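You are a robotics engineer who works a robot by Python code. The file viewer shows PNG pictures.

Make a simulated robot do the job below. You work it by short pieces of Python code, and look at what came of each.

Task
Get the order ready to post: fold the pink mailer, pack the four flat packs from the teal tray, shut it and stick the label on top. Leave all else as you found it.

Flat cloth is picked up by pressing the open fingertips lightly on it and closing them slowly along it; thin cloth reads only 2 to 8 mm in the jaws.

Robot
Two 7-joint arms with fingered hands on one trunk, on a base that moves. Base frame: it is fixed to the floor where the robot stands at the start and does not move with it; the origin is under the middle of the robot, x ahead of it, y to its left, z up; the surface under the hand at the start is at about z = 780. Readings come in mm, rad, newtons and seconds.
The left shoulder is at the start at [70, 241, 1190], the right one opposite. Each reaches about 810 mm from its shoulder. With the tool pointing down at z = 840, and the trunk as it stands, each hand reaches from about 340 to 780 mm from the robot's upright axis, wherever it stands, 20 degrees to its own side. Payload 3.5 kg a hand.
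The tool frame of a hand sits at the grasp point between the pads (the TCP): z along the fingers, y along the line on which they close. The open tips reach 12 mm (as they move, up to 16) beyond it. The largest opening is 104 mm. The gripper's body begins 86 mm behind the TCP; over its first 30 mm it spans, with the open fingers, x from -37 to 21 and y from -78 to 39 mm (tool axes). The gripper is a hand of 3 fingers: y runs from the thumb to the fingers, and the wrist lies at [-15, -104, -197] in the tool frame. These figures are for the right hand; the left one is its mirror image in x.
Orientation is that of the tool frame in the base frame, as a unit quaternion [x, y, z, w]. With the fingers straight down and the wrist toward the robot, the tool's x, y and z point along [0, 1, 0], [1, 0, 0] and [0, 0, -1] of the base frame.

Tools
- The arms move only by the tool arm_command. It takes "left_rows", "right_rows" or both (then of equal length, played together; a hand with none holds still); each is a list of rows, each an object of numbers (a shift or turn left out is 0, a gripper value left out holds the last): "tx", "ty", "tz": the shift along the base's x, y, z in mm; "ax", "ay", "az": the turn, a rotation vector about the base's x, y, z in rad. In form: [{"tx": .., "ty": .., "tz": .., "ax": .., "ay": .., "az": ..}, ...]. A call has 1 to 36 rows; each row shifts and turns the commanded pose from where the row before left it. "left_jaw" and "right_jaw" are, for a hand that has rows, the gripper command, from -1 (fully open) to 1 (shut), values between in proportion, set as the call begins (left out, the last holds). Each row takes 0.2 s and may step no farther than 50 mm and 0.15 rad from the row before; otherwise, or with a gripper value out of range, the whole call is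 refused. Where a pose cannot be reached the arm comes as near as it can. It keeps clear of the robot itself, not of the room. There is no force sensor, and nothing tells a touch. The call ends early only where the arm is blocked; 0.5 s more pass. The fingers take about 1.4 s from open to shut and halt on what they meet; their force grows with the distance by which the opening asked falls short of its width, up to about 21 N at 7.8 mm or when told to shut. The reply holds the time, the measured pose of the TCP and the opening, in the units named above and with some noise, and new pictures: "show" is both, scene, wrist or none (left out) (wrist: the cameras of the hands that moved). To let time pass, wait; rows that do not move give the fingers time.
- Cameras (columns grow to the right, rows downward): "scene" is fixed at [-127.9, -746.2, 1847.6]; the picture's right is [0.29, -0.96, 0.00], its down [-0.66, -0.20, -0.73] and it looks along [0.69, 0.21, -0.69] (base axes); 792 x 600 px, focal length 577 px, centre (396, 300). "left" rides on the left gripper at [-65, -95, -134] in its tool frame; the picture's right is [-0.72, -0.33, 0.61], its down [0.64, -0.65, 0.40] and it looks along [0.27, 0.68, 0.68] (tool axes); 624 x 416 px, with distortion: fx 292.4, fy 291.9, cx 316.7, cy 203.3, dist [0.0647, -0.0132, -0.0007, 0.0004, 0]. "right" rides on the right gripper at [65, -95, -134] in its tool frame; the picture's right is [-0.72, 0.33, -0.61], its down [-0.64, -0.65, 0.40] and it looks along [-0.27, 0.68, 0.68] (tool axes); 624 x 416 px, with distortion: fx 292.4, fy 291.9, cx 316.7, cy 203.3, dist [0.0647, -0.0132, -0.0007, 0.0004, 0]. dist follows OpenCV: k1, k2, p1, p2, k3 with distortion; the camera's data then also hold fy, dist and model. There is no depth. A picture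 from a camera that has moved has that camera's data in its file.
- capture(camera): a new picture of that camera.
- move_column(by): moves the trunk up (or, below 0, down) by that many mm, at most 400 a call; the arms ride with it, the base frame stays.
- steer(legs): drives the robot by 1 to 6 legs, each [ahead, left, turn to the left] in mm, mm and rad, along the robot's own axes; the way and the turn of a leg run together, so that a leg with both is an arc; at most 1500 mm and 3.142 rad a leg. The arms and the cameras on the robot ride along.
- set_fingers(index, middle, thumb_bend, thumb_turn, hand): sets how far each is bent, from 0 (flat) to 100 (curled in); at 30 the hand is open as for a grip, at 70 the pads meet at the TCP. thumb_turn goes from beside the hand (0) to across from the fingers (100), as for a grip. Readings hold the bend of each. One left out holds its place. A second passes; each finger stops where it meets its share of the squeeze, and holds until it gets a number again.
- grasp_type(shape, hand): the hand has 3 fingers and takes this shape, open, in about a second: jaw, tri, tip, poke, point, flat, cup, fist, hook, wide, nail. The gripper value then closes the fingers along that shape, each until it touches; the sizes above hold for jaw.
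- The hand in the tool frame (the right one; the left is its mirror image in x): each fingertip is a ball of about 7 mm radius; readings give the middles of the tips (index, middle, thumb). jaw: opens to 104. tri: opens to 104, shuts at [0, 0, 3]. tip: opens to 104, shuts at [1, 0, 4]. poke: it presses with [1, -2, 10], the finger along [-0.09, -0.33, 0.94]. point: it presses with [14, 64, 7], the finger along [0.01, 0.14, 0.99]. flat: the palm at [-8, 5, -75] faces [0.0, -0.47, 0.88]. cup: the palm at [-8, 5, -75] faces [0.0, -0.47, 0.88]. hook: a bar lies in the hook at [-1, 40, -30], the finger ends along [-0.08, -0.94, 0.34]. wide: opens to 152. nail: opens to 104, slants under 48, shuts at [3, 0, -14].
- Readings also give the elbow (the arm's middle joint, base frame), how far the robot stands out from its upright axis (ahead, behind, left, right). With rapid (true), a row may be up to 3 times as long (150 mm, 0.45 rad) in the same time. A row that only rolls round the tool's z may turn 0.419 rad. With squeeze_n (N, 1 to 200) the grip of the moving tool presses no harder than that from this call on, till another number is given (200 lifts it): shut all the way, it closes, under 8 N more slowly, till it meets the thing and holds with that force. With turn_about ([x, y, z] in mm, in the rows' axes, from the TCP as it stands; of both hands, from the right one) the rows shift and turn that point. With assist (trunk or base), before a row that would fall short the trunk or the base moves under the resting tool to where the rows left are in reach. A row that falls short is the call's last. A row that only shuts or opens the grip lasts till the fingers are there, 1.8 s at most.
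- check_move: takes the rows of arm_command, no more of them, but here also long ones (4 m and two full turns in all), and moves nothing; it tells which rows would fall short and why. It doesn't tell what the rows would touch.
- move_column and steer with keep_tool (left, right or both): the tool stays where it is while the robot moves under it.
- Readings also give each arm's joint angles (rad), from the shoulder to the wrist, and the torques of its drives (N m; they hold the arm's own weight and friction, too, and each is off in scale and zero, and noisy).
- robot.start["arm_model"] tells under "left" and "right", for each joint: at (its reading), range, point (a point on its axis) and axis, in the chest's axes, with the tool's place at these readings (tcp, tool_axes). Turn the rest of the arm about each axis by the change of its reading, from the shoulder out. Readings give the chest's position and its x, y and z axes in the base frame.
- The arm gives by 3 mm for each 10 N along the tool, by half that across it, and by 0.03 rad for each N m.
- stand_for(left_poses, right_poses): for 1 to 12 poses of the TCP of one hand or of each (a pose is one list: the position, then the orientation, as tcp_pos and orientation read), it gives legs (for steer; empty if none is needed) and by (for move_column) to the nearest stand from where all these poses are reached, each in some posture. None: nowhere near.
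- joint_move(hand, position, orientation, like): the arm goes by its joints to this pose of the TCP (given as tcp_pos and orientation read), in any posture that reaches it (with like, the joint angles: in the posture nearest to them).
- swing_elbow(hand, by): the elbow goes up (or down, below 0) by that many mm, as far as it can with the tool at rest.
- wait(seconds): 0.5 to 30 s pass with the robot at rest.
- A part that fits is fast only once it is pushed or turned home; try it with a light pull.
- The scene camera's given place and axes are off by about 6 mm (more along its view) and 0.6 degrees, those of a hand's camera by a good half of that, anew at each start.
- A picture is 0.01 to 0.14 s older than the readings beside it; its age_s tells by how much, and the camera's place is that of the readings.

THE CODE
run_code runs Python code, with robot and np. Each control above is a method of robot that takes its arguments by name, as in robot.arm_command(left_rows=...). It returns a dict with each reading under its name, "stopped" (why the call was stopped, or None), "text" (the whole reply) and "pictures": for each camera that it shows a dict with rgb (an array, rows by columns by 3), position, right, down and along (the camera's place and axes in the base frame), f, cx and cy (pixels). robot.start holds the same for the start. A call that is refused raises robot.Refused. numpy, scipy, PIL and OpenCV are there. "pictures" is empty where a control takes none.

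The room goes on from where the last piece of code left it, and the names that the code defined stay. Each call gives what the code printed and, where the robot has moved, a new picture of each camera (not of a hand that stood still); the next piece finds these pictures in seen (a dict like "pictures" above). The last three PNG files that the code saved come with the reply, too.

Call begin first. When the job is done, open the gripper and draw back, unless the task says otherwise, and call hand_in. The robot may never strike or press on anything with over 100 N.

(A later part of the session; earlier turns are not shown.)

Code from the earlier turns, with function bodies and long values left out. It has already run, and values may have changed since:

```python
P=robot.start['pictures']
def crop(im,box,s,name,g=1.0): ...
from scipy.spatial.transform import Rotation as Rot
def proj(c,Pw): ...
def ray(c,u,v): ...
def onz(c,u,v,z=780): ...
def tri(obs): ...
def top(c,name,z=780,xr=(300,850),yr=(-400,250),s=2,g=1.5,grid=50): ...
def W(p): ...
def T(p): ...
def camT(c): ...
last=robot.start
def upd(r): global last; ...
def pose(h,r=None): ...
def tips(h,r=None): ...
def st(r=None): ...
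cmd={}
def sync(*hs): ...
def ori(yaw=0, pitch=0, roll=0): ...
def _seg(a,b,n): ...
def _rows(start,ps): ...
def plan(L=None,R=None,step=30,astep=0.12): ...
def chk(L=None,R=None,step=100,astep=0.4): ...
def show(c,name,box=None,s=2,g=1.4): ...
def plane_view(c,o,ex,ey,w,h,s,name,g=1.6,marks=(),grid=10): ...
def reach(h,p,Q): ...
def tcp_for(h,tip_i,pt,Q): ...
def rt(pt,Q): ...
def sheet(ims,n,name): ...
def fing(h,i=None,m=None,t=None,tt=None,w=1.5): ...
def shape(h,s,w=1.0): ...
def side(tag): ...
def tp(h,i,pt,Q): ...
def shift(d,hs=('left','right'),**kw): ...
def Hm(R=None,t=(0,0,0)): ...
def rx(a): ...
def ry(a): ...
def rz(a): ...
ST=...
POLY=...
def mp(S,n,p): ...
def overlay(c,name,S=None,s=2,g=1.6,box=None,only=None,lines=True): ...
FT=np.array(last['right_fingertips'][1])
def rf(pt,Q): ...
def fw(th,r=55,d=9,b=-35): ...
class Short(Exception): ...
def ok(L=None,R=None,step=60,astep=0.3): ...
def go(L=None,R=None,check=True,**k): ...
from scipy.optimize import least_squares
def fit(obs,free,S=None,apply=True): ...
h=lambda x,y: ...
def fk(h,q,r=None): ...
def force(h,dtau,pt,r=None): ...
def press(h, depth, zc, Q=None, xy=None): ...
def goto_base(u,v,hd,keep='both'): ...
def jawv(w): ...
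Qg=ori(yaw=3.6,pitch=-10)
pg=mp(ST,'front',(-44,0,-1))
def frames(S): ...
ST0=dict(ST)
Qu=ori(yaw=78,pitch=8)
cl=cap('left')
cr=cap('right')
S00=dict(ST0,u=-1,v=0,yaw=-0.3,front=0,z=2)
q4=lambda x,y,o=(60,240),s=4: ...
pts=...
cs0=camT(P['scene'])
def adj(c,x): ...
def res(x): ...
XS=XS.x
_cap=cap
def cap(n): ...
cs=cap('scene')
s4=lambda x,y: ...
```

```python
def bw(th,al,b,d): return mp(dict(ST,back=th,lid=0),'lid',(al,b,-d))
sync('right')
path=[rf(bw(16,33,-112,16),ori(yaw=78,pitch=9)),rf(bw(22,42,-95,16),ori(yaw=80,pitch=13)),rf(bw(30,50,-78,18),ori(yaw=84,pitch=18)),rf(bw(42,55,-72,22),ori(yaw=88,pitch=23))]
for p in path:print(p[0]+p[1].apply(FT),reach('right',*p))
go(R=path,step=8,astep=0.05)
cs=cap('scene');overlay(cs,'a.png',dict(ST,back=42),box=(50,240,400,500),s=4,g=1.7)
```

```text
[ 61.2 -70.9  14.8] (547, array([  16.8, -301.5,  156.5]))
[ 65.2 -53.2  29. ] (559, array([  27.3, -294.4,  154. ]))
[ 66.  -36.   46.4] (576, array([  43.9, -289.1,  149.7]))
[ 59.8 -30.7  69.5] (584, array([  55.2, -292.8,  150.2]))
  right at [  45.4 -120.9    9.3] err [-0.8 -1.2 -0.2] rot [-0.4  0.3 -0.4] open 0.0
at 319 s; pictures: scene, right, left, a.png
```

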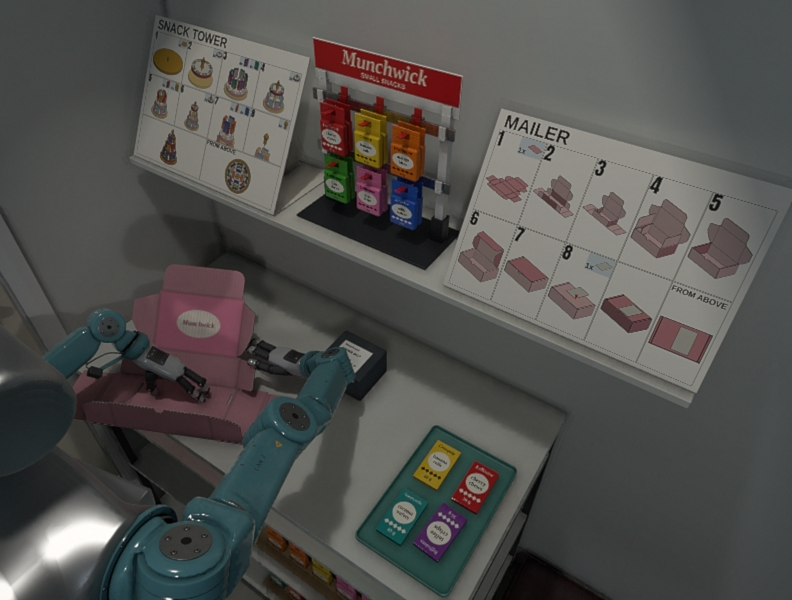

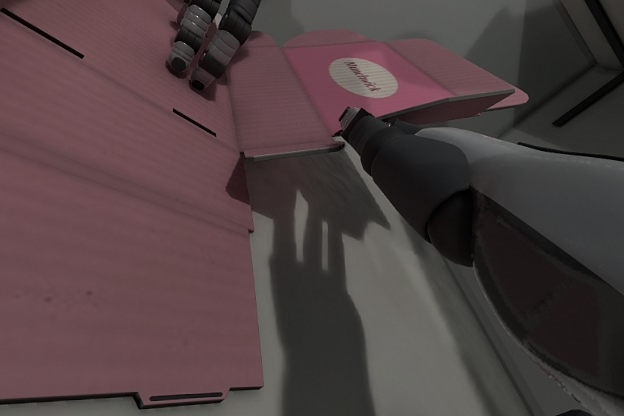

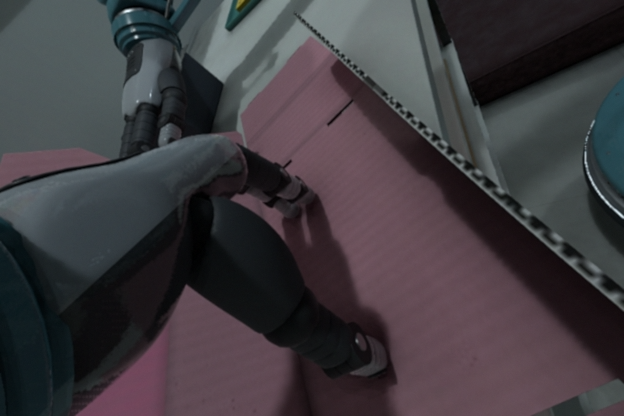

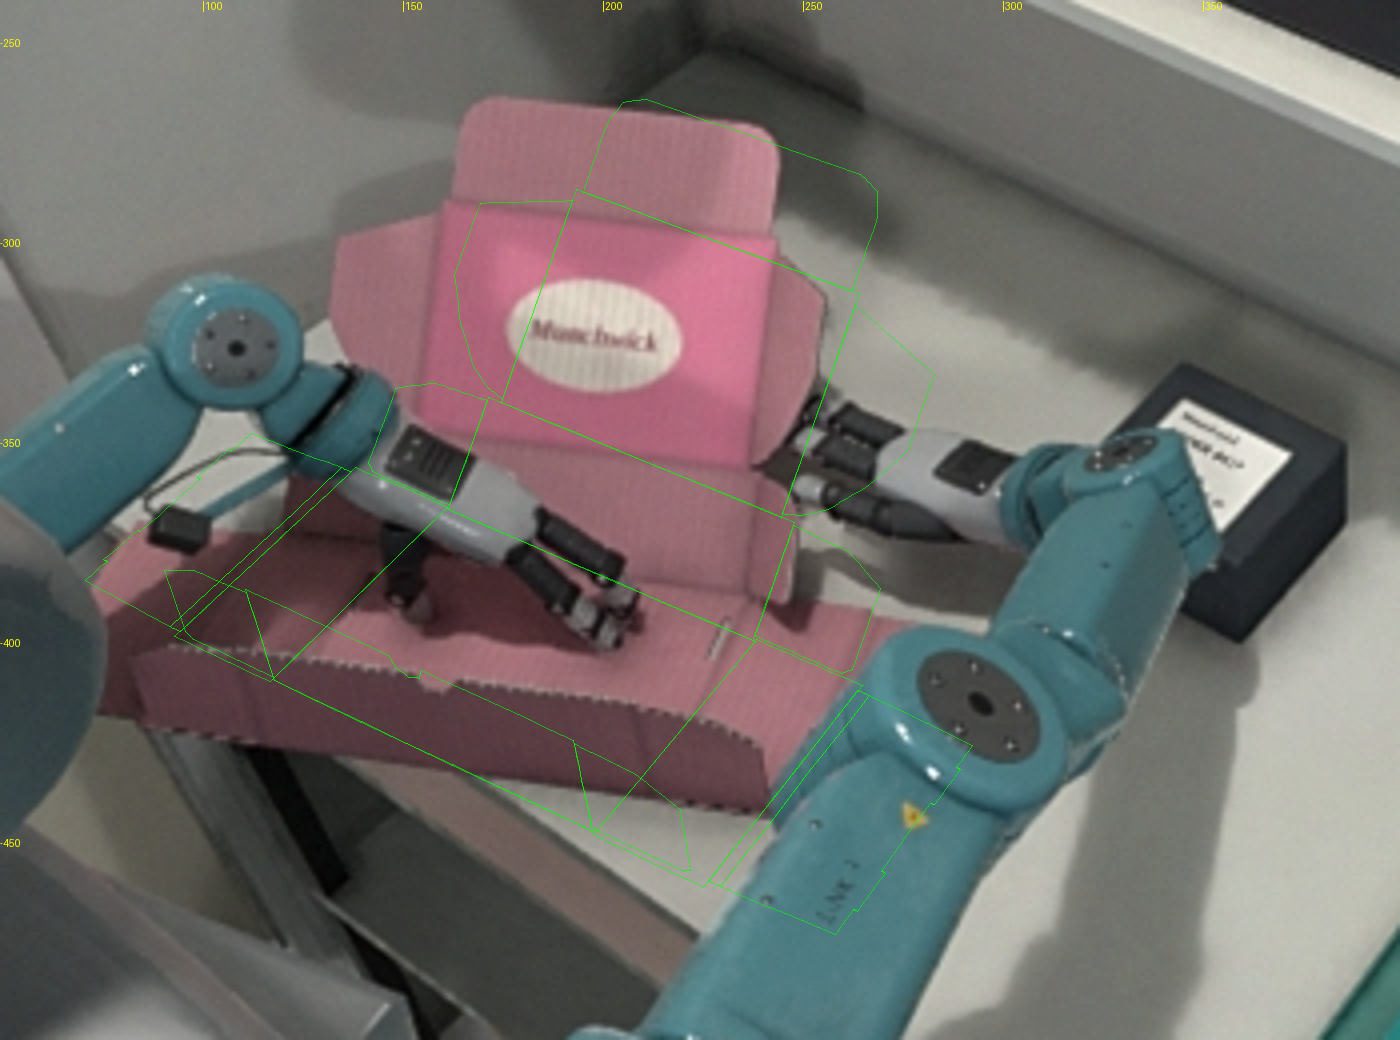

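```python
cl=cap('left');cr=cap('right');s4=lambda x,y:q4(x,y,(50,240),4)
fit([(cs,'lid',(135,102),s4(445,201)),(cs,'lid',(135,-102),s4(778,238)),(cs,'lid',(0,-102),s4(755,465)),(cs,'front',(-71.5,11),s4(422,678)),(cs,'front',(-71.5,-11),s4(458,682)),(cs,'efr',(-3,-63),s4(768,812)),(cs,'base',(69.5,-113),s4(750,600)),(cs,'fl',(107,62),s4(339,240)),
 (cs,'fr',(107,-62),s4(826,297)),(cs,'ebr',(5,-63),s4(790,604)),(cr,'ir',(64,-70),(262,387)),(cr,'sr',(71,-72),(254,231)),(cr,'base',(69.5,-113),(240,154)),(cr,'fr',(107,-62),(452,101)),(cr,'tuck',(0,-97),(512,92))][:-2],['u','v','yaw','front','back','lid','fr','ebr'],S=dict(ST,yaw=28,back=45,fr=30,ebr=50))
overlay(cs,'a.png',box=(50,240,400,500),s=4,g=1.7);overlay(cr,'b.png',g=2);st()
```

```text
{'u': -130.9, 'v': 18.0, 'yaw': 24.6, 'front': 98.4, 'back': 41.2, 'lid': 1.7, 'fr': 38.0, 'ebr': 45.0} res [-0.1  0.6 -1.   0.6 -2.9  1.1 -3.6 -1.5 -2.7 -1.2 -1.1 -1.1 -1.5 -1.6  0.1 -0.3  0.1 -1.   0.1 -1.6  0.8  0.3 -1.7  1.5 -2.3  3.1]
t 318.6 stopped None robot [-560.1 -253.9] -3.4 chest [-509.5 -243.6  402.6]
left [-113.2   33.7   13.7] y [0.43, -0.9, 0.02] z [0.02, -0.01, -1.0] jaw open 94.9 elb [-424.6  158.7  170.9] q [0.62, 0.49, -0.4, 1.53, 1.17, -1.41, -0.99]
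   tips [[-93.3, -21.2, 12.3], [-77.1, -15.8, 11.5], [-137.1, 84.9, 10.7]] bend [30.0, 30.0, 38.0, 97.0]
right [  45.4 -120.9    9.3] y [0.04, 0.92, 0.38] z [0.01, 0.38, -0.92] flat open 0.0 elb [-181.6 -373.6  273.3] q [1.24, -0.07, -1.08, 0.13, 2.17, -0.99, -1.73]
   tips [[39.0, -39.9, 70.9], [59.3, -31.0, 69.2], [12.3, -84.8, 74.6]] bend [0.0, 0.0, 73.0, 0.0]
at 321 s; pictures: a.png, b.png
```

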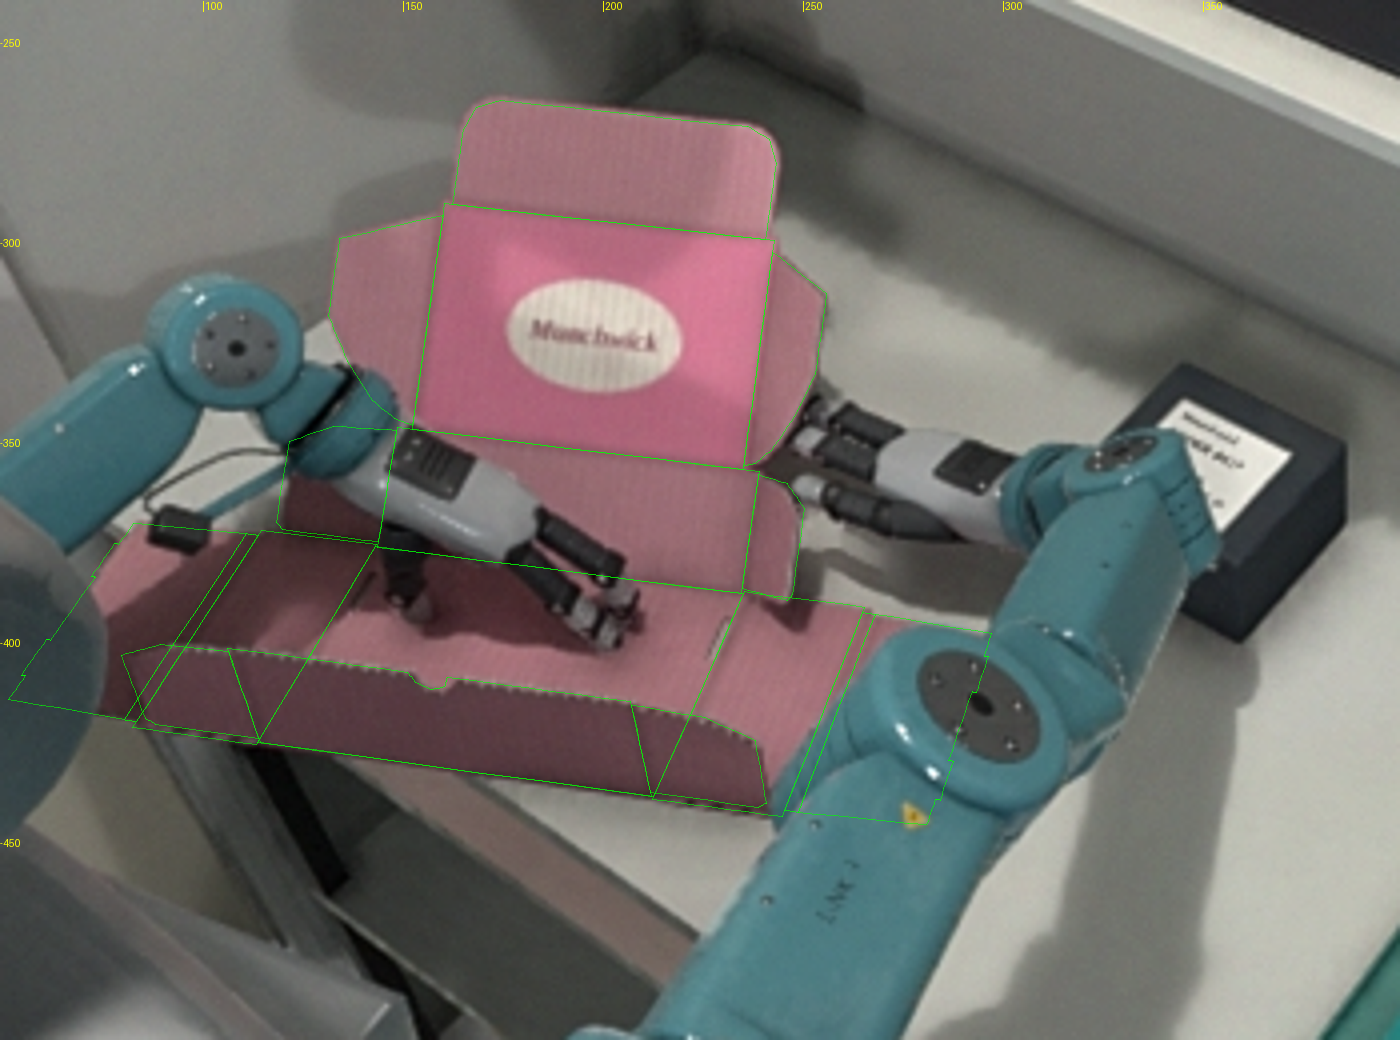

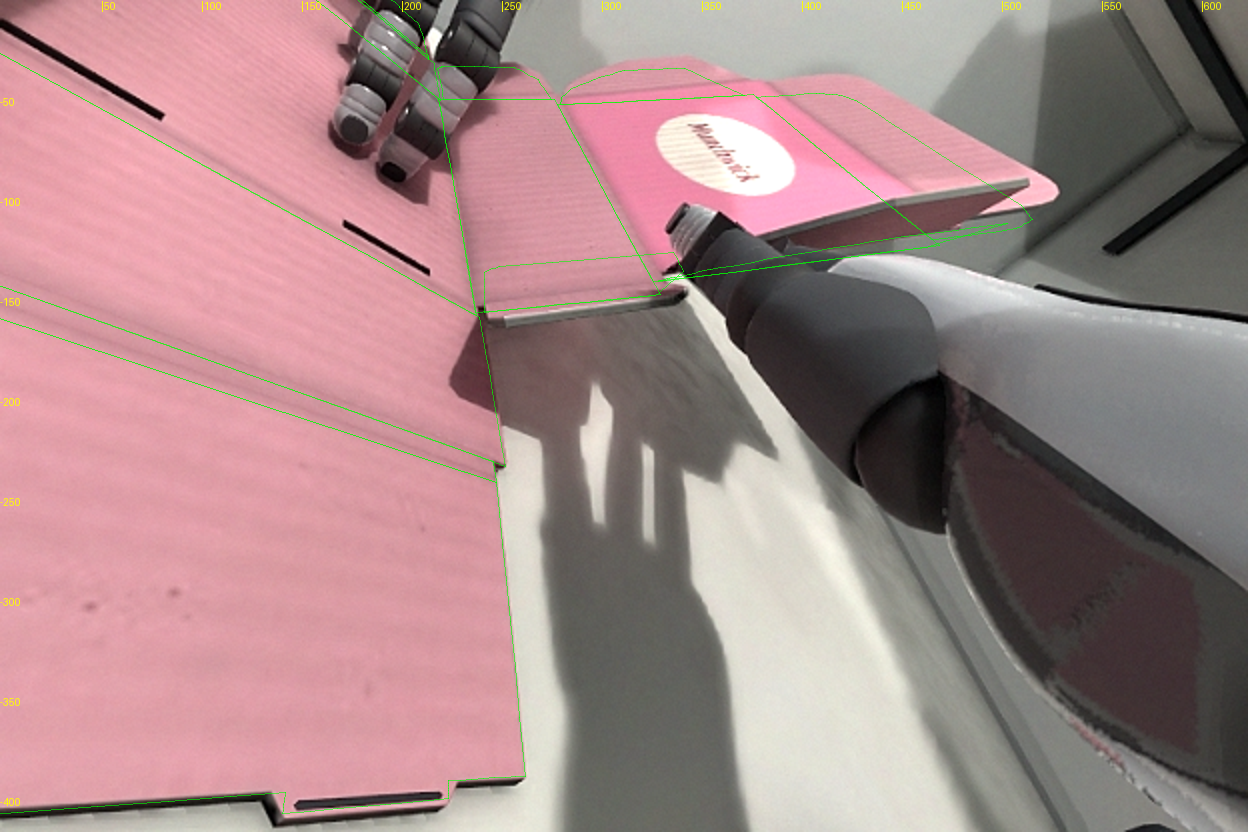

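```python
cl_cmd=cmd['left']
goto_base(-540,-235,25)
print(last['left_joint torques'],pose('left')[0],pose('right')[0],reach('right',*cmd['right']))
t1=np.array(last['left_joint torques']);shift([0,0,-5],hs=['left']);print(force('left',np.array(last['left_joint torques'])-t1,pose('left')[0]),last['left_bend'])
fing('right',t=40,tt=100,w=2);print(tips('right'))
cs=cap('scene');overlay(cs,'a.png',box=(50,240,400,500),s=4,g=1.7)
```

```text
base None [-560.1 -253.9] 12.1 elbows [-424.6  158.7  170.9] [-183.7 -371.1  276.7]
[2.97, 1.44, -1.95, 0.53, -0.66, -1.04, -0.01] [-113.5   33.2   14. ] [  46.3 -119.6   10.5] (583, array([  54.5, -292.2,  151.9]))
  left at [-112.8   32.3   13.6] err [ 0.7 -0.8  4.6] rot [-0.2 -0.1 -0.1] open 94.4
[4.3 2.8 7.6] [30.0, 30.0, 38.0, 97.0]
[[  39.6  -39.9   71.5]
 [  60.9  -30.4   70.5]
 [ -33.1 -163.4   18.7]]
at 330 s; pictures: scene, right, a.png
```

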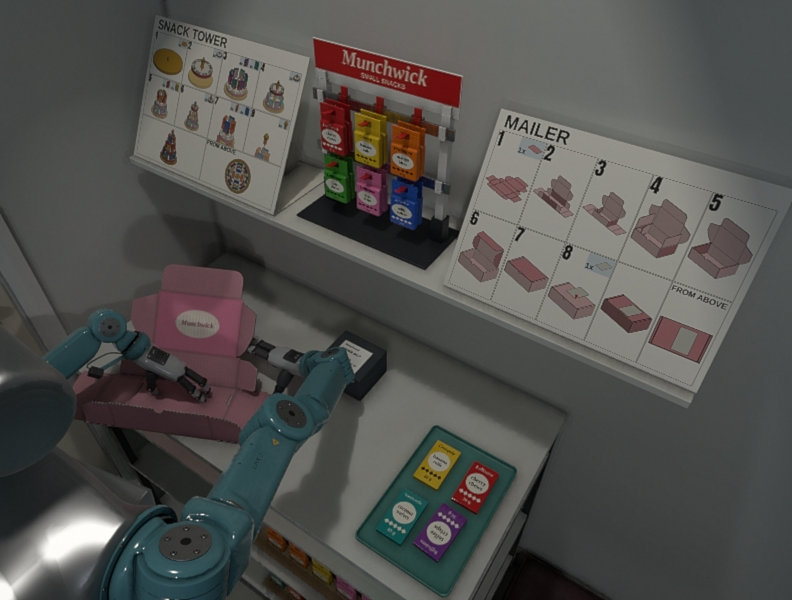

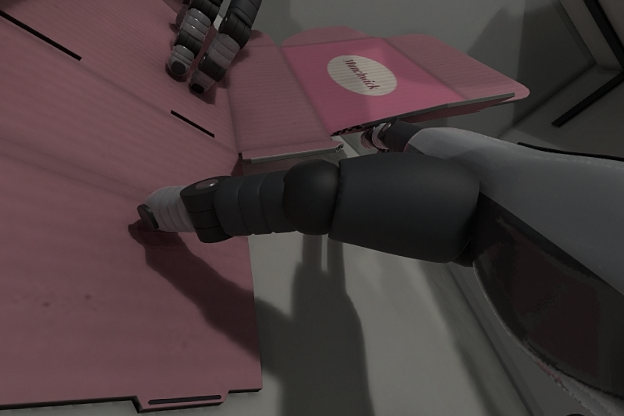

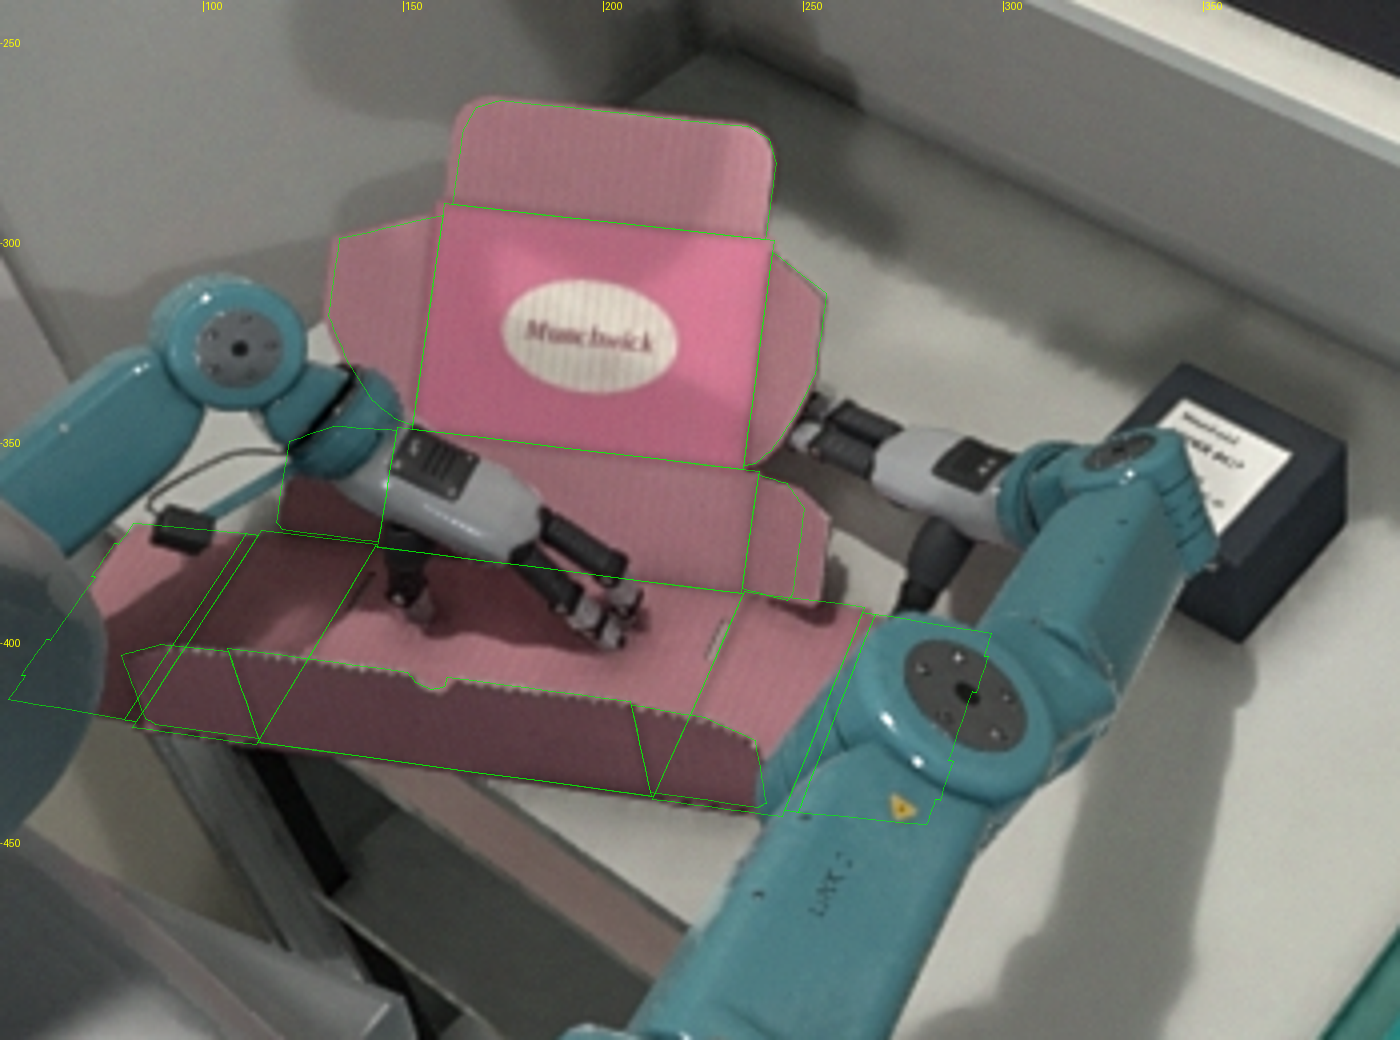

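```python
r=upd(robot.wait(seconds=1));print(r['text'])
```

```text
time_s: 332.9
left_tcp_pos: [506.8, -47.2, 793.7]
left_orientation: [0.996, 0.086, 0.008, 0.013]
left_opening: 93.4
left_shape: jaw
left_bend: [30.0, 30.0, 38.0, 97.0]
left_fingertips: [[-5.7, 58.0, 2.6], [11.8, 59.0, 3.3], [-0.9, -55.6, 1.3]]
left_joint angles: [0.618, 0.49, -0.403, 1.525, 1.171, -1.401, -0.991]
left_joint torques: [5.83, 2.97, 1.6, 2.29, -0.72, 0.0, 0.0]
left_elbow: [238.9, 155.1, 949.2]
right_tcp_pos: [619.3, -236.6, 790.6]
right_orientation: [0.157, 0.968, 0.194, 0.028]
right_opening: 141.5
right_shape: fingers
right_bend: [0.0, 0.0, 6.0, 28.0]
right_fingertips: [[11.0, 97.0, -25.4], [-9.8, 106.4, -20.6], [82.5, -42.6, -28.9]]
right_joint angles: [1.255, -0.089, -1.07, 0.086, 2.18, -1.004, -1.745]
right_joint torques: [14.46, -2.85, 1.46, 3.22, 0.84, -0.71, -0.07]
right_elbow: [330.0, -411.2, 1056.0]
trunk travel left (down, up): [-277.0, 477.0]
robot x, y, heading: [-0.8, -203.5, -0.059]
stands out: [665.0, 240.0, 445.0, 299.0]
chest position: [50.4, -207.0, 1182.6]
chest axes: [[0.9875, -0.0589, -0.1463], [0.0596, 0.9982, 0.0003], [0.146, -0.009, 0.9892]]
at 333 s; pictures: scene, right
```

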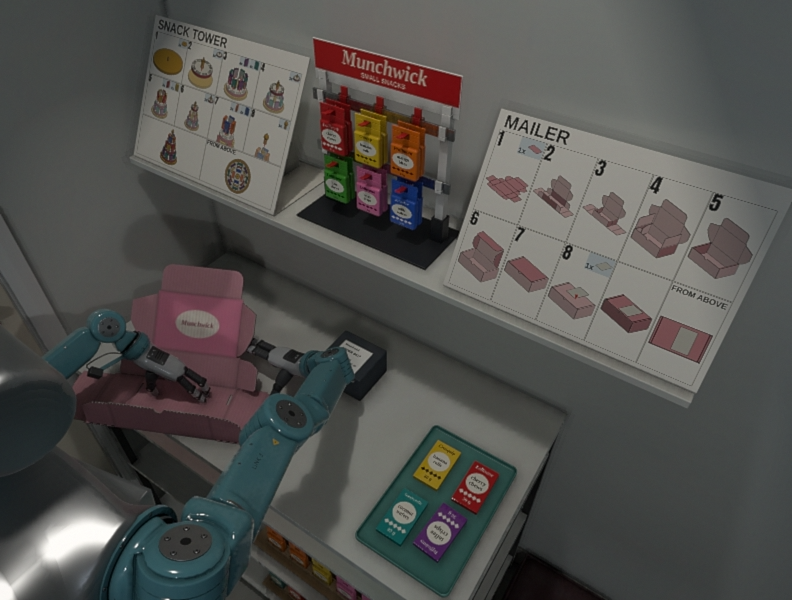

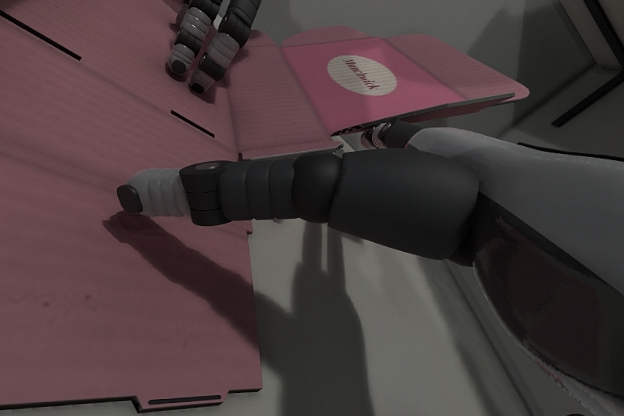

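```python
shift([0,0,-3],hs=['left']);print(last['left_joint torques'])
sync('right')
path=[rf(bw(48,41,-120,10),ori(yaw=88,pitch=19)),rf(bw(55,45,-115,13),ori(yaw=88,pitch=15)),rf(bw(62,48,-110,16),ori(yaw=89,pitch=12))]
for p in path:print(p[0]+p[1].apply(FT),reach('right',*p))
go(R=path,step=6,astep=0.04)
cs=cap('scene');overlay(cs,'a.png',dict(ST,back=62),box=(50,240,400,500),s=4,g=1.7)
```

```text
left at [-112.4   31.9   13.2] err [ 1.2 -1.2  7.2] rot [-0.1 -0.4  0. ] open 93.4
[3.59, 3.24, 0.83, 0.55, -1.08, -0.07, -0.12]
[ 57.1 -27.9  78. ] (576, array([  52.7, -283.7,  176.8]))
[ 50.3 -25.5  89.1] (563, array([  46.2, -273.8,  205.5]))
[ 41.7 -23.9  99.1] (555, array([  42. , -265.8,  228.3]))
  right at [  30.2 -127.5   55.5] err [ 0.7 -4.5 -1.7] rot [-0.1  0.1 -0.3] open 138.5
at 339 s; pictures: scene, right, a.png
```

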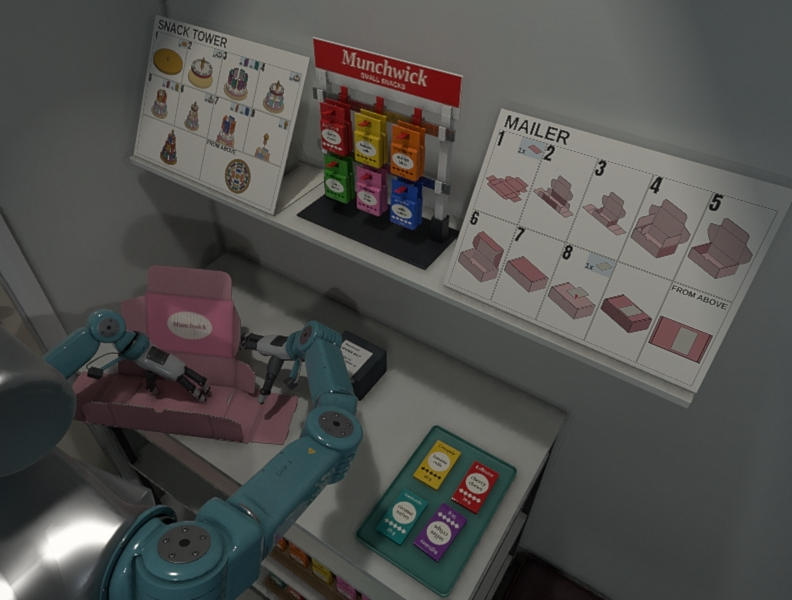

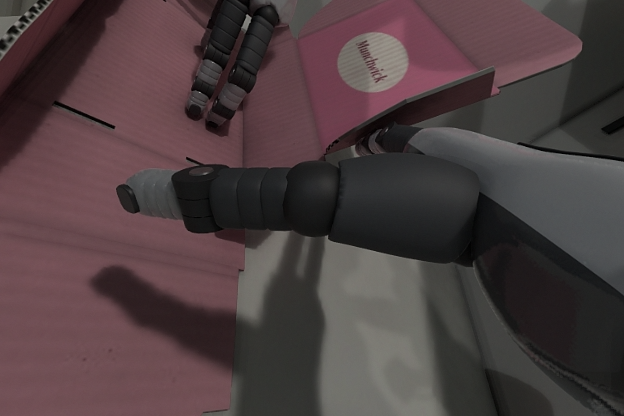

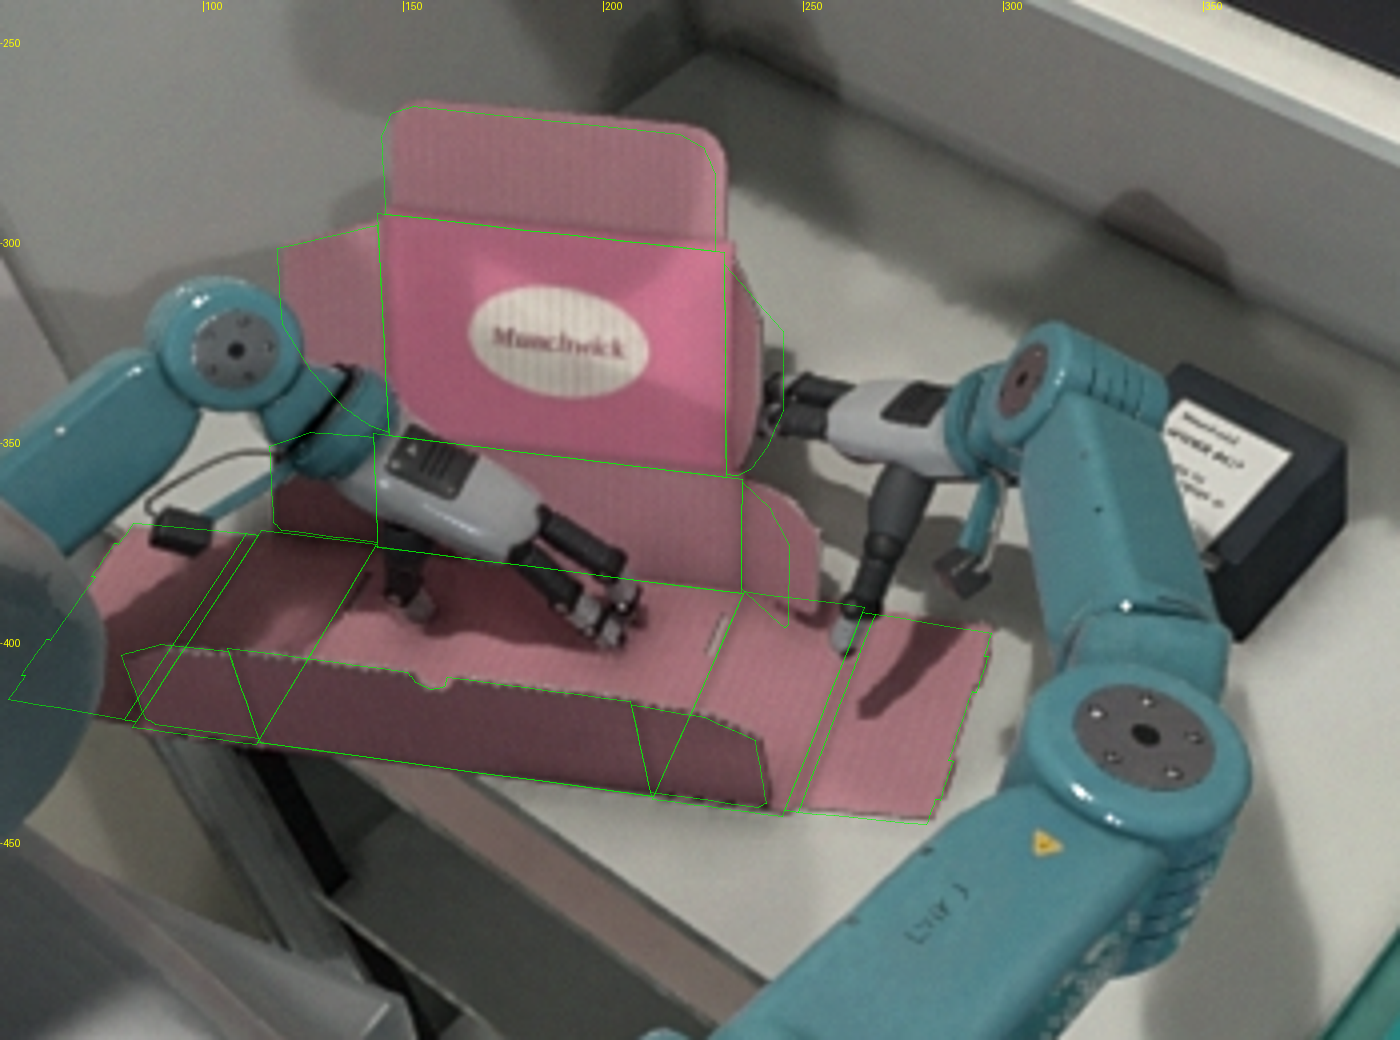

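```python
path=[rf(bw(66,48,-100,17),ori(yaw=91,pitch=10)),rf(bw(72,48,-92,18),ori(yaw=93,pitch=8)),rf(bw(80,48,-88,19),ori(yaw=95,pitch=6))]
for p in path:print(p[0]+p[1].apply(FT),reach('right',*p))
go(R=path,step=6,astep=0.04);upd(robot.wait(seconds=4))
cs=cap('scene');overlay(cs,'a.png',dict(ST,back=78),box=(50,240,400,500),s=4,g=1.7)
go(R=[rf(bw(68,48,-112,19),ori(yaw=91,pitch=10)),rf(bw(52,48,-135,19),ori(yaw=86,pitch=10)),rf(bw(50,48,-190,19),ori(yaw=80,pitch=5))],step=8)
cs=cap('scene');overlay(cs,'b.png',dict(ST,back=52,fr=25,ebr=18),box=(50,240,400,500),s=4,g=1.7)
```

```text
[ 32.  -17.4 103.3] (554, array([  40.7, -254.5,  240.9]))
[ 19.6 -14.3 109.1] (550, array([  36.2, -246. ,  254.9]))
[  4.7 -16.7 115.4] (542, array([  29. , -242.5,  269.2]))
  right at [   5.3 -119.6   84.6] err [2.1 0.6 0.4] rot [0.3 0.3 0.1] open 141.7
  right at [  65.4 -188.1   50.1] err [-0.5 -0.  -0.9] rot [ 0.2 -0.3  0.2] open 141.4
at 353 s; pictures: scene, right, a.png, b.png
```

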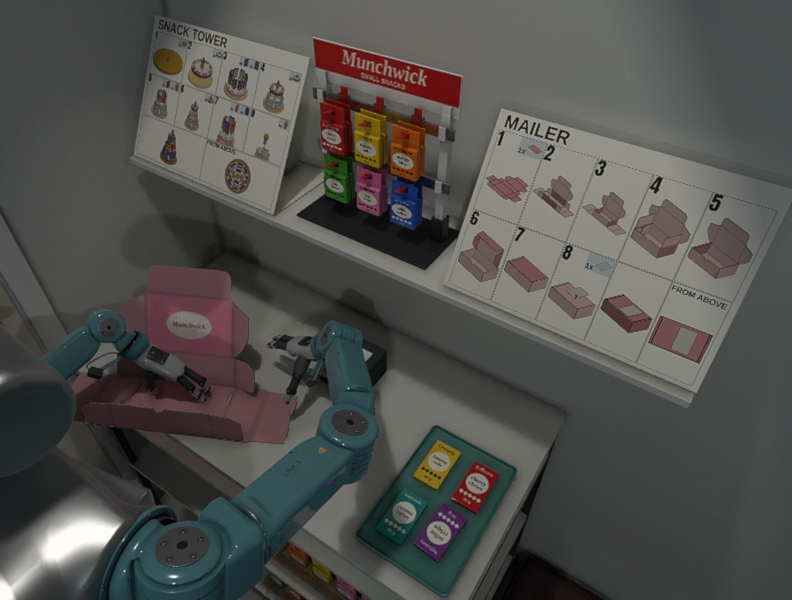

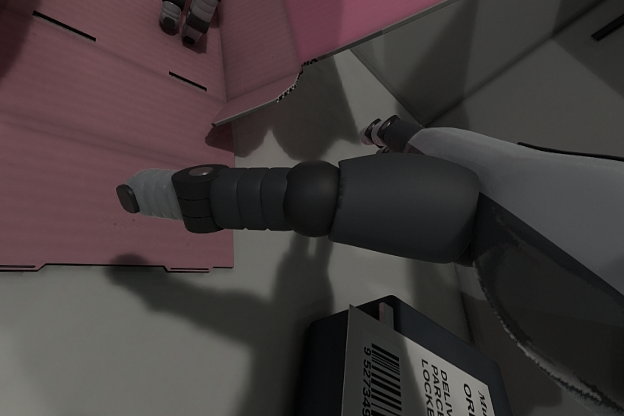

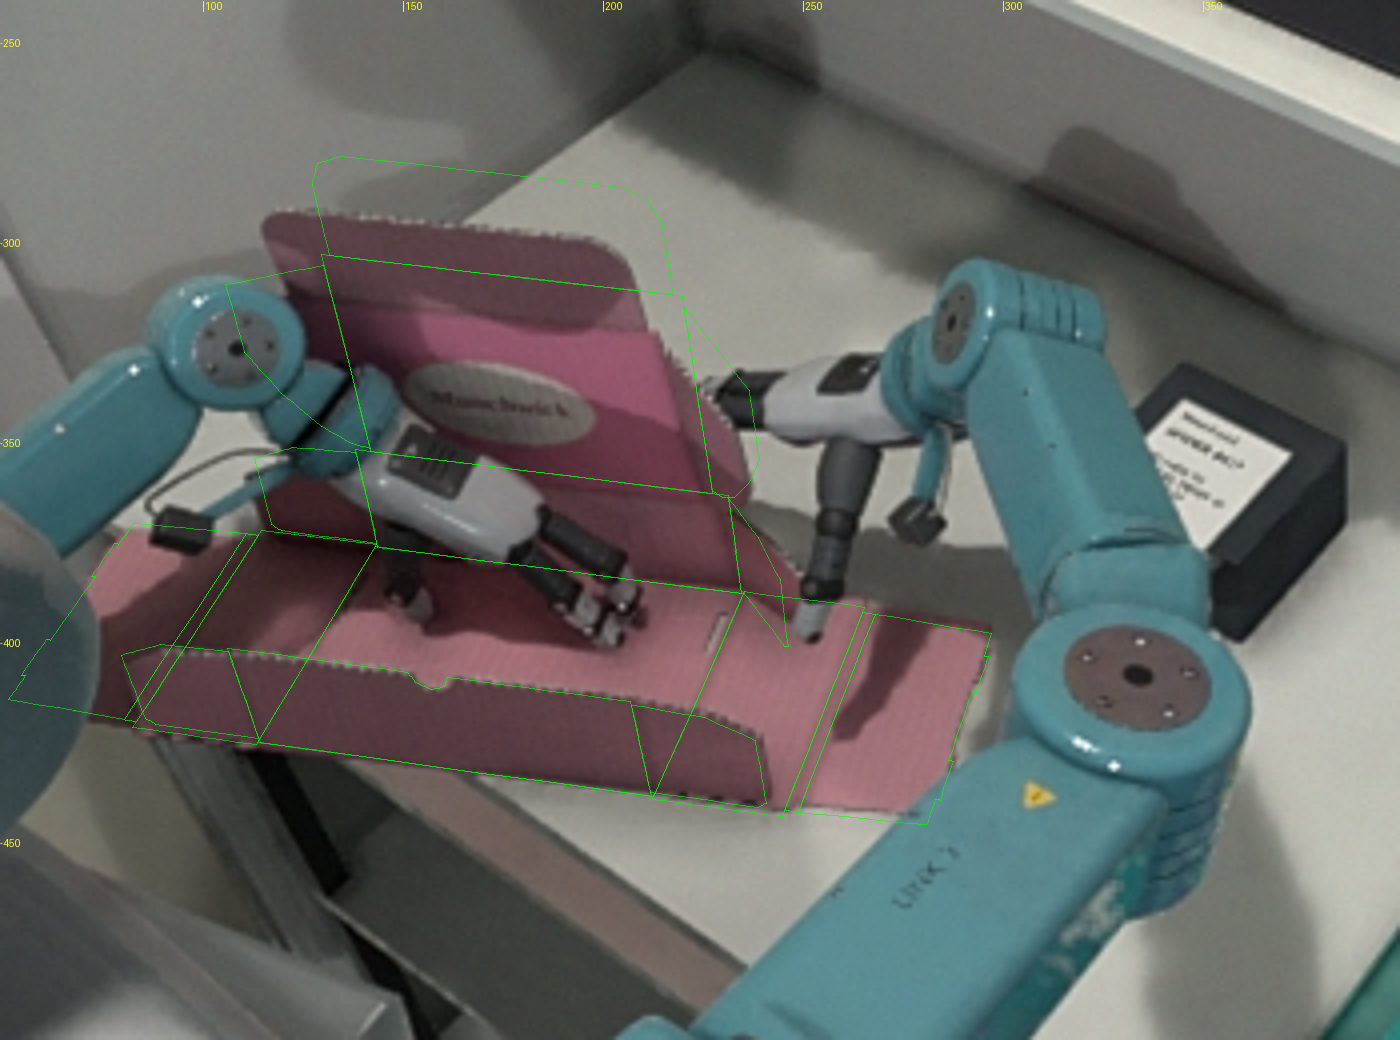

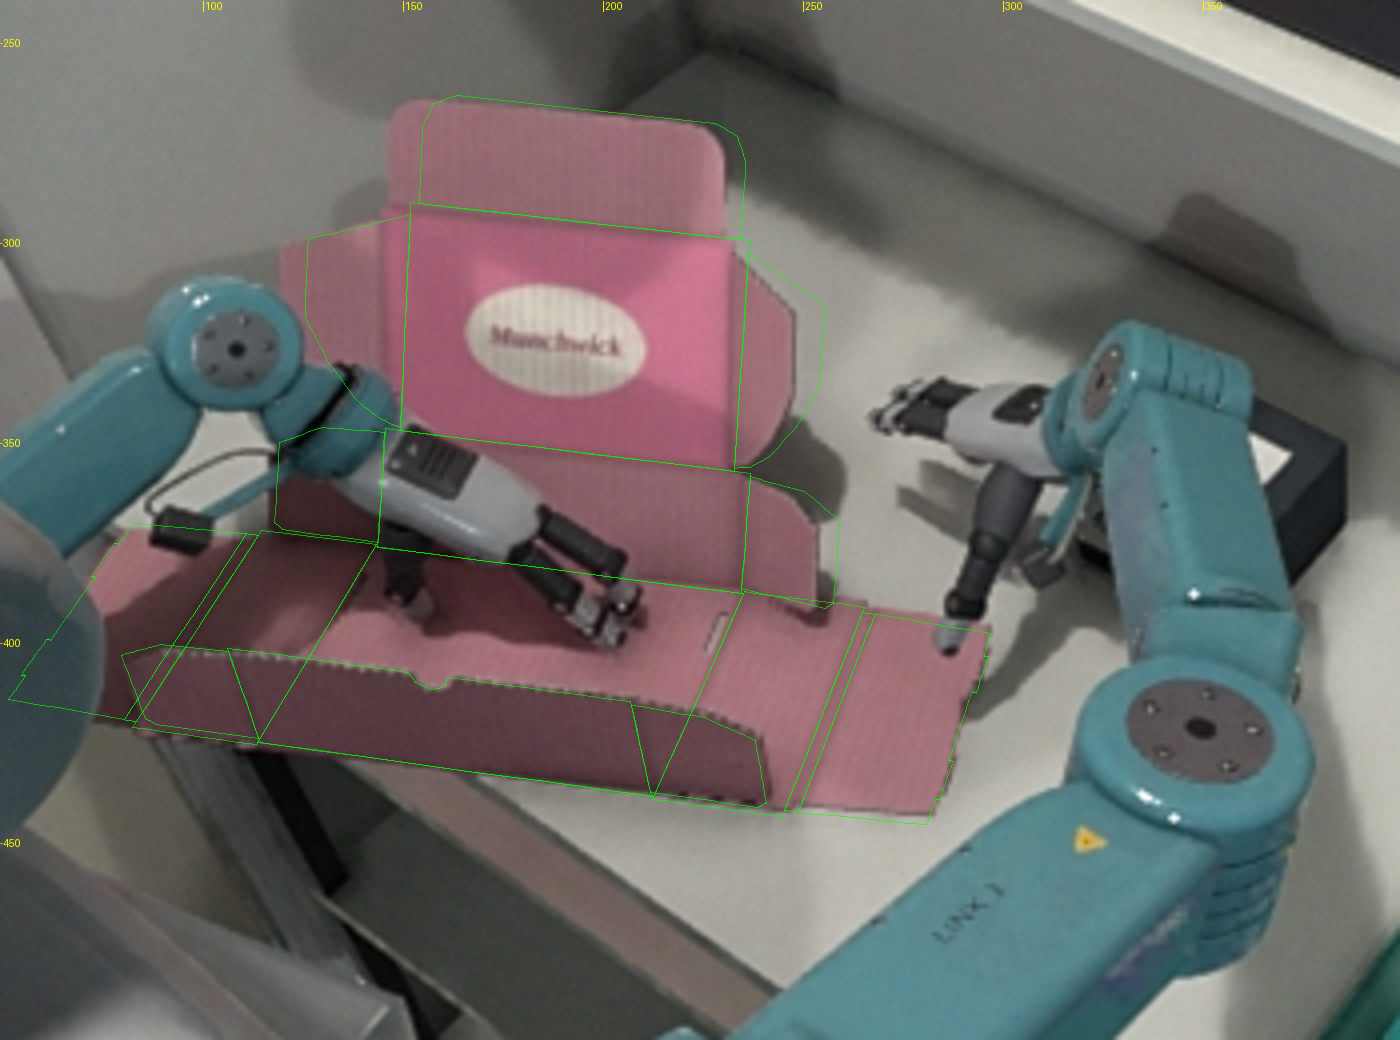

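```python
ST.update(back=59,lid=1,fr=32,ebr=25,yaw=25.3)
go(R=[(cmd['right'][0]+[-60,-60,70],None)]);go(R=([-100,-420,170],ori(yaw=30)))
shape('right','jaw',0)
shift([0,0,30],hs=['left']);sync()
go(L=([-140,25,125],None))
Qg=ori(yaw=25.3,pitch=-8);pg=mp(ST,'front',(-44,0,-1));print(pg)
go(L=([-160,10,125],ori(yaw=-10)),lj=jawv(45));print(T(last['left_elbow']))
go(L=(pg+[8,4,70],Qg));sync('left');st()
cl=cap('left');overlay(cl,'a.png')
```

```text
right at [   7.2 -249.   121.4] err [ 1.3 -1.   0.4] rot [ 0.2 -0.3  0.1] open 141.4
  right at [-100.2 -419.7  167.6] err [-0.2  0.3 -2.4] rot [ 0.3 -0.2  0.5] open 141.4
  left at [-112.4   32.8   35.6] err [ 1.2 -0.4 -0.4] rot [0.1 0.1 0.1] open 97.7
  left at [-140.8   25.8  122.8] err [-0.8  0.8 -2.2] rot [ 0.  -0.1  0. ] open 104.4
[-188.8   -9.4   45.2]
  left at [-161.8   11.2  124.2] err [-1.8  1.2 -0.8] rot [-0.3 -0.3 -0.2] open 44.6
[-458.6  151.4  150.1]
  left at [-182.3   -4.9  112.6] err [-1.5  0.5 -2.6] rot [ 0.2 -0.4 -0.4] open 45.2
t 366.4 stopped None robot [-560.2 -253.9] -3.4 chest [-509.8 -242.8  401.8]
left [-182.3   -4.9  112.6] y [0.9, 0.42, -0.13] z [-0.12, -0.05, -0.99] jaw open 45.2 elb [-412.1  162.1  179.6] q [0.7, 0.52, -0.73, 2.29, 0.38, -2.01, 1.12]
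   tips [[-153.6, 1.8, 104.7], [-162.0, 16.6, 104.8], [-209.2, -17.7, 113.5]] bend [53.0, 53.0, 52.0, 100.0]
right [ -99.6 -419.3  166.6] y [0.86, 0.5, 0.01] z [0.0, 0.0, -1.0] jaw open 103.7 elb [-292.9 -738.7  382.8] q [1.51, 1.37, -1.5, 2.42, 0.96, -1.05, 0.87]
   tips [[-52.9, -385.7, 164.6], [-43.4, -399.0, 163.9], [-151.1, -449.6, 163.9]] bend [30.0, 30.0, 30.0, 97.0]
at 366 s; pictures: scene, right, left, a.png
```

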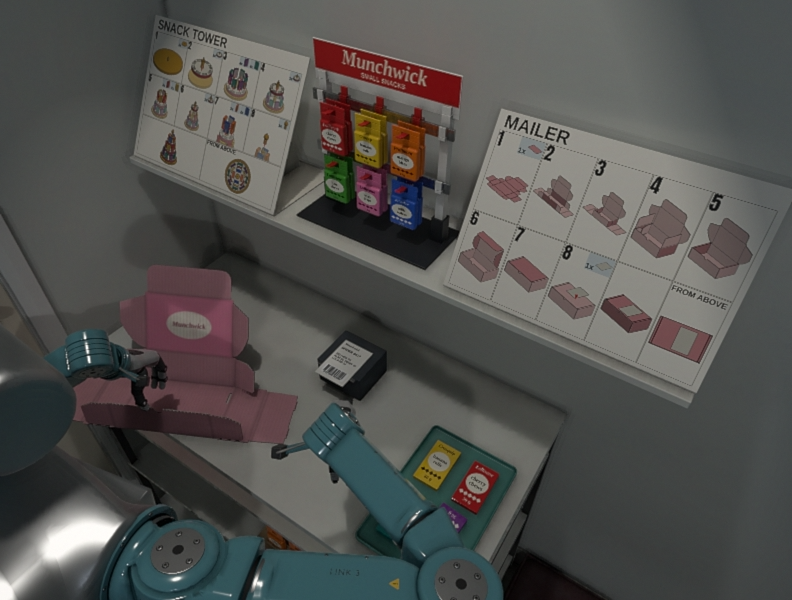

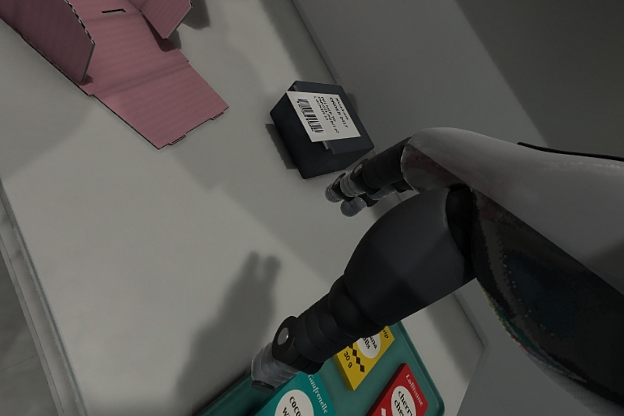

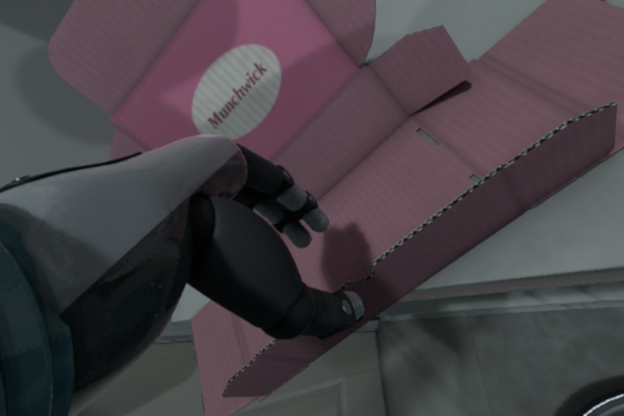

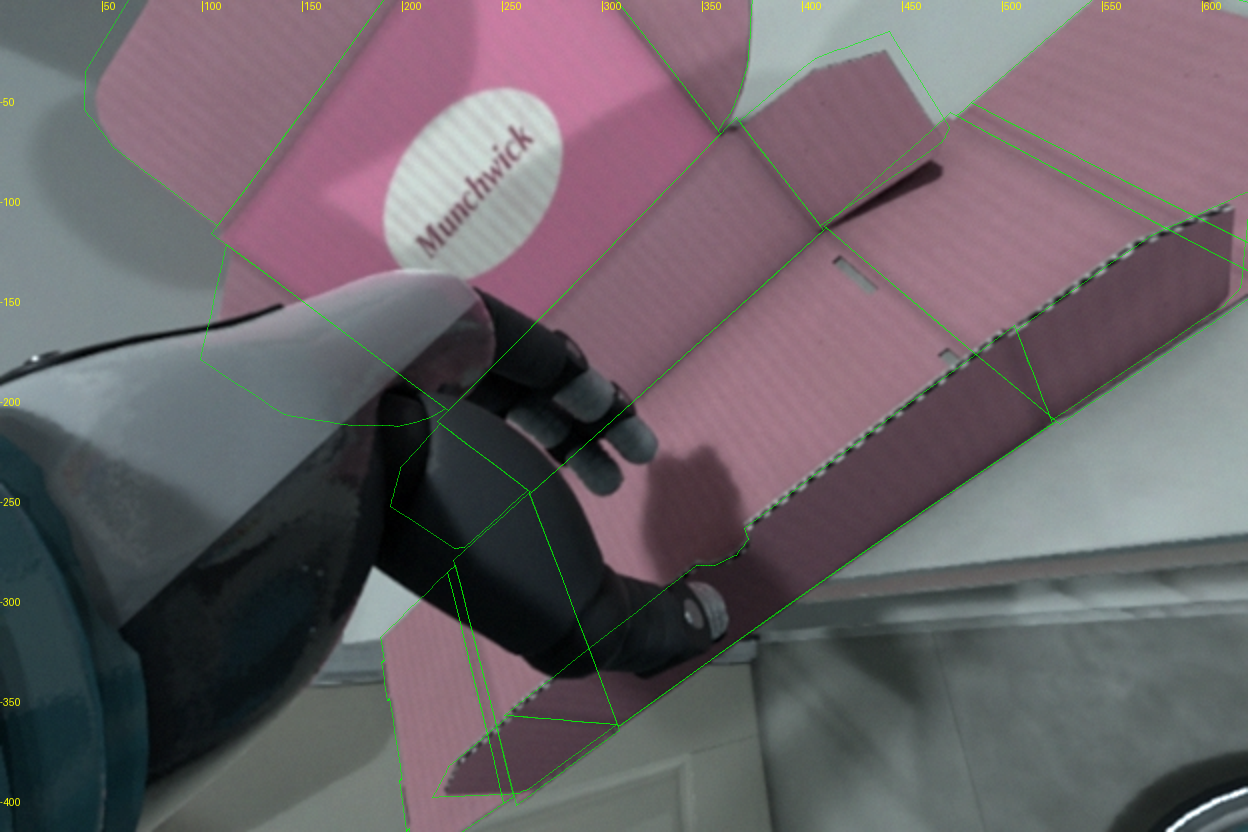

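```python
for s,k in((1,'l'),(-1,'r')):
    f=lambda L:[(a,s*b) for a,b in L]
    POLY['ef'+k]=f([(-3,0),(-3,58),(-7,63),(-54,63),(-66,38),(-68,0)]);POLY['eb'+k]=f([(3,0),(3,58),(7,63),(54,63),(66,38),(68,0)])
go(R=([-70,-500,190],ori(yaw=20)))
go(L=(pg,Qg),step=15)
go(L=(pg,Qg),lj=1);upd(robot.wait(seconds=0.5))
S2=dict(ST,u=-95,v=-200,yaw=0);pg2=mp(S2,'front',(-44,0,-1))
go(L=[(pg+[20,-60,3],ori(yaw=12,pitch=-8)),(pg2+[0,60,3],ori(yaw=0,pitch=-8)),(pg2,ori(yaw=0,pitch=-8))],step=12,astep=0.04)
go(L=(None,None),lj=jawv(45));upd(robot.wait(seconds=0.5))
go(L=(pg2+[8,0,80],None),step=15);ST.update(S2)
go(L=([-170,-70,140],ori(yaw=-20)),R=([-150,-380,160],ori(yaw=25)))
goto_base(-590,-225,0)
cl=cap('left');cr=cap('right');cs=cap('scene');overlay(cl,'a.png');overlay(cr,'b.png',g=2);overlay(cs,'c.png',box=(100,280,450,560),s=4,g=1.7)
```

```text
right at [ -71.3 -501.8  189.6] err [-1.3 -1.8 -0.4] rot [-0.3  0.2  0.3] open 103.7
  left at [-188.5   -8.5   47.4] err [0.3 0.9 2.2] rot [-0.2  0.3  0. ] open 45.2
  left at [-188.5   -8.5   47.7] err [0.3 0.9 2.5] rot [-0.2  0.3  0. ] open 0.0
  left at [-160.1 -198.3   47.8] err [-1.   1.7  2.6] rot [-0.1  0.2  0.4] open 0.0
  left at [-160.2 -198.    47.7] err [-1.1  2.   2.5] rot [-0.1  0.3  0.2] open 44.6
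  left at [-151.1 -200.4  126. ] err [-0.  -0.4  0.8] rot [-0.1  0.2  0.2] open 44.9
Traceback (most recent call last):
  File "code50", line 12, in <module>
    go(L=([-170,-70,140],ori(yaw=-20)),R=([-150,-380,160],ori(yaw=25)))
    ~~^^^^^^^^^^^^^^^^^^^^^^^^^^^^^^^^^^^^^^^^^^^^^^^^^^^^^^^^^^^^^^^^^
  File "code29", line 11, in go
    if b: raise Short(b)
          ^^^^^^^^^^^^^^
Short: ['right hand would fall short: row 2, 3 (row 2: joint 4 at its end (1 is at the shoulder); short by 10.0 mm and 0.0 rad; the last pose is in reach with the trunk moved by 50.0 mm; with assist the robot looks for a place from which the rows are in reach)']
at 380 s; pictures: scene, right, left
```

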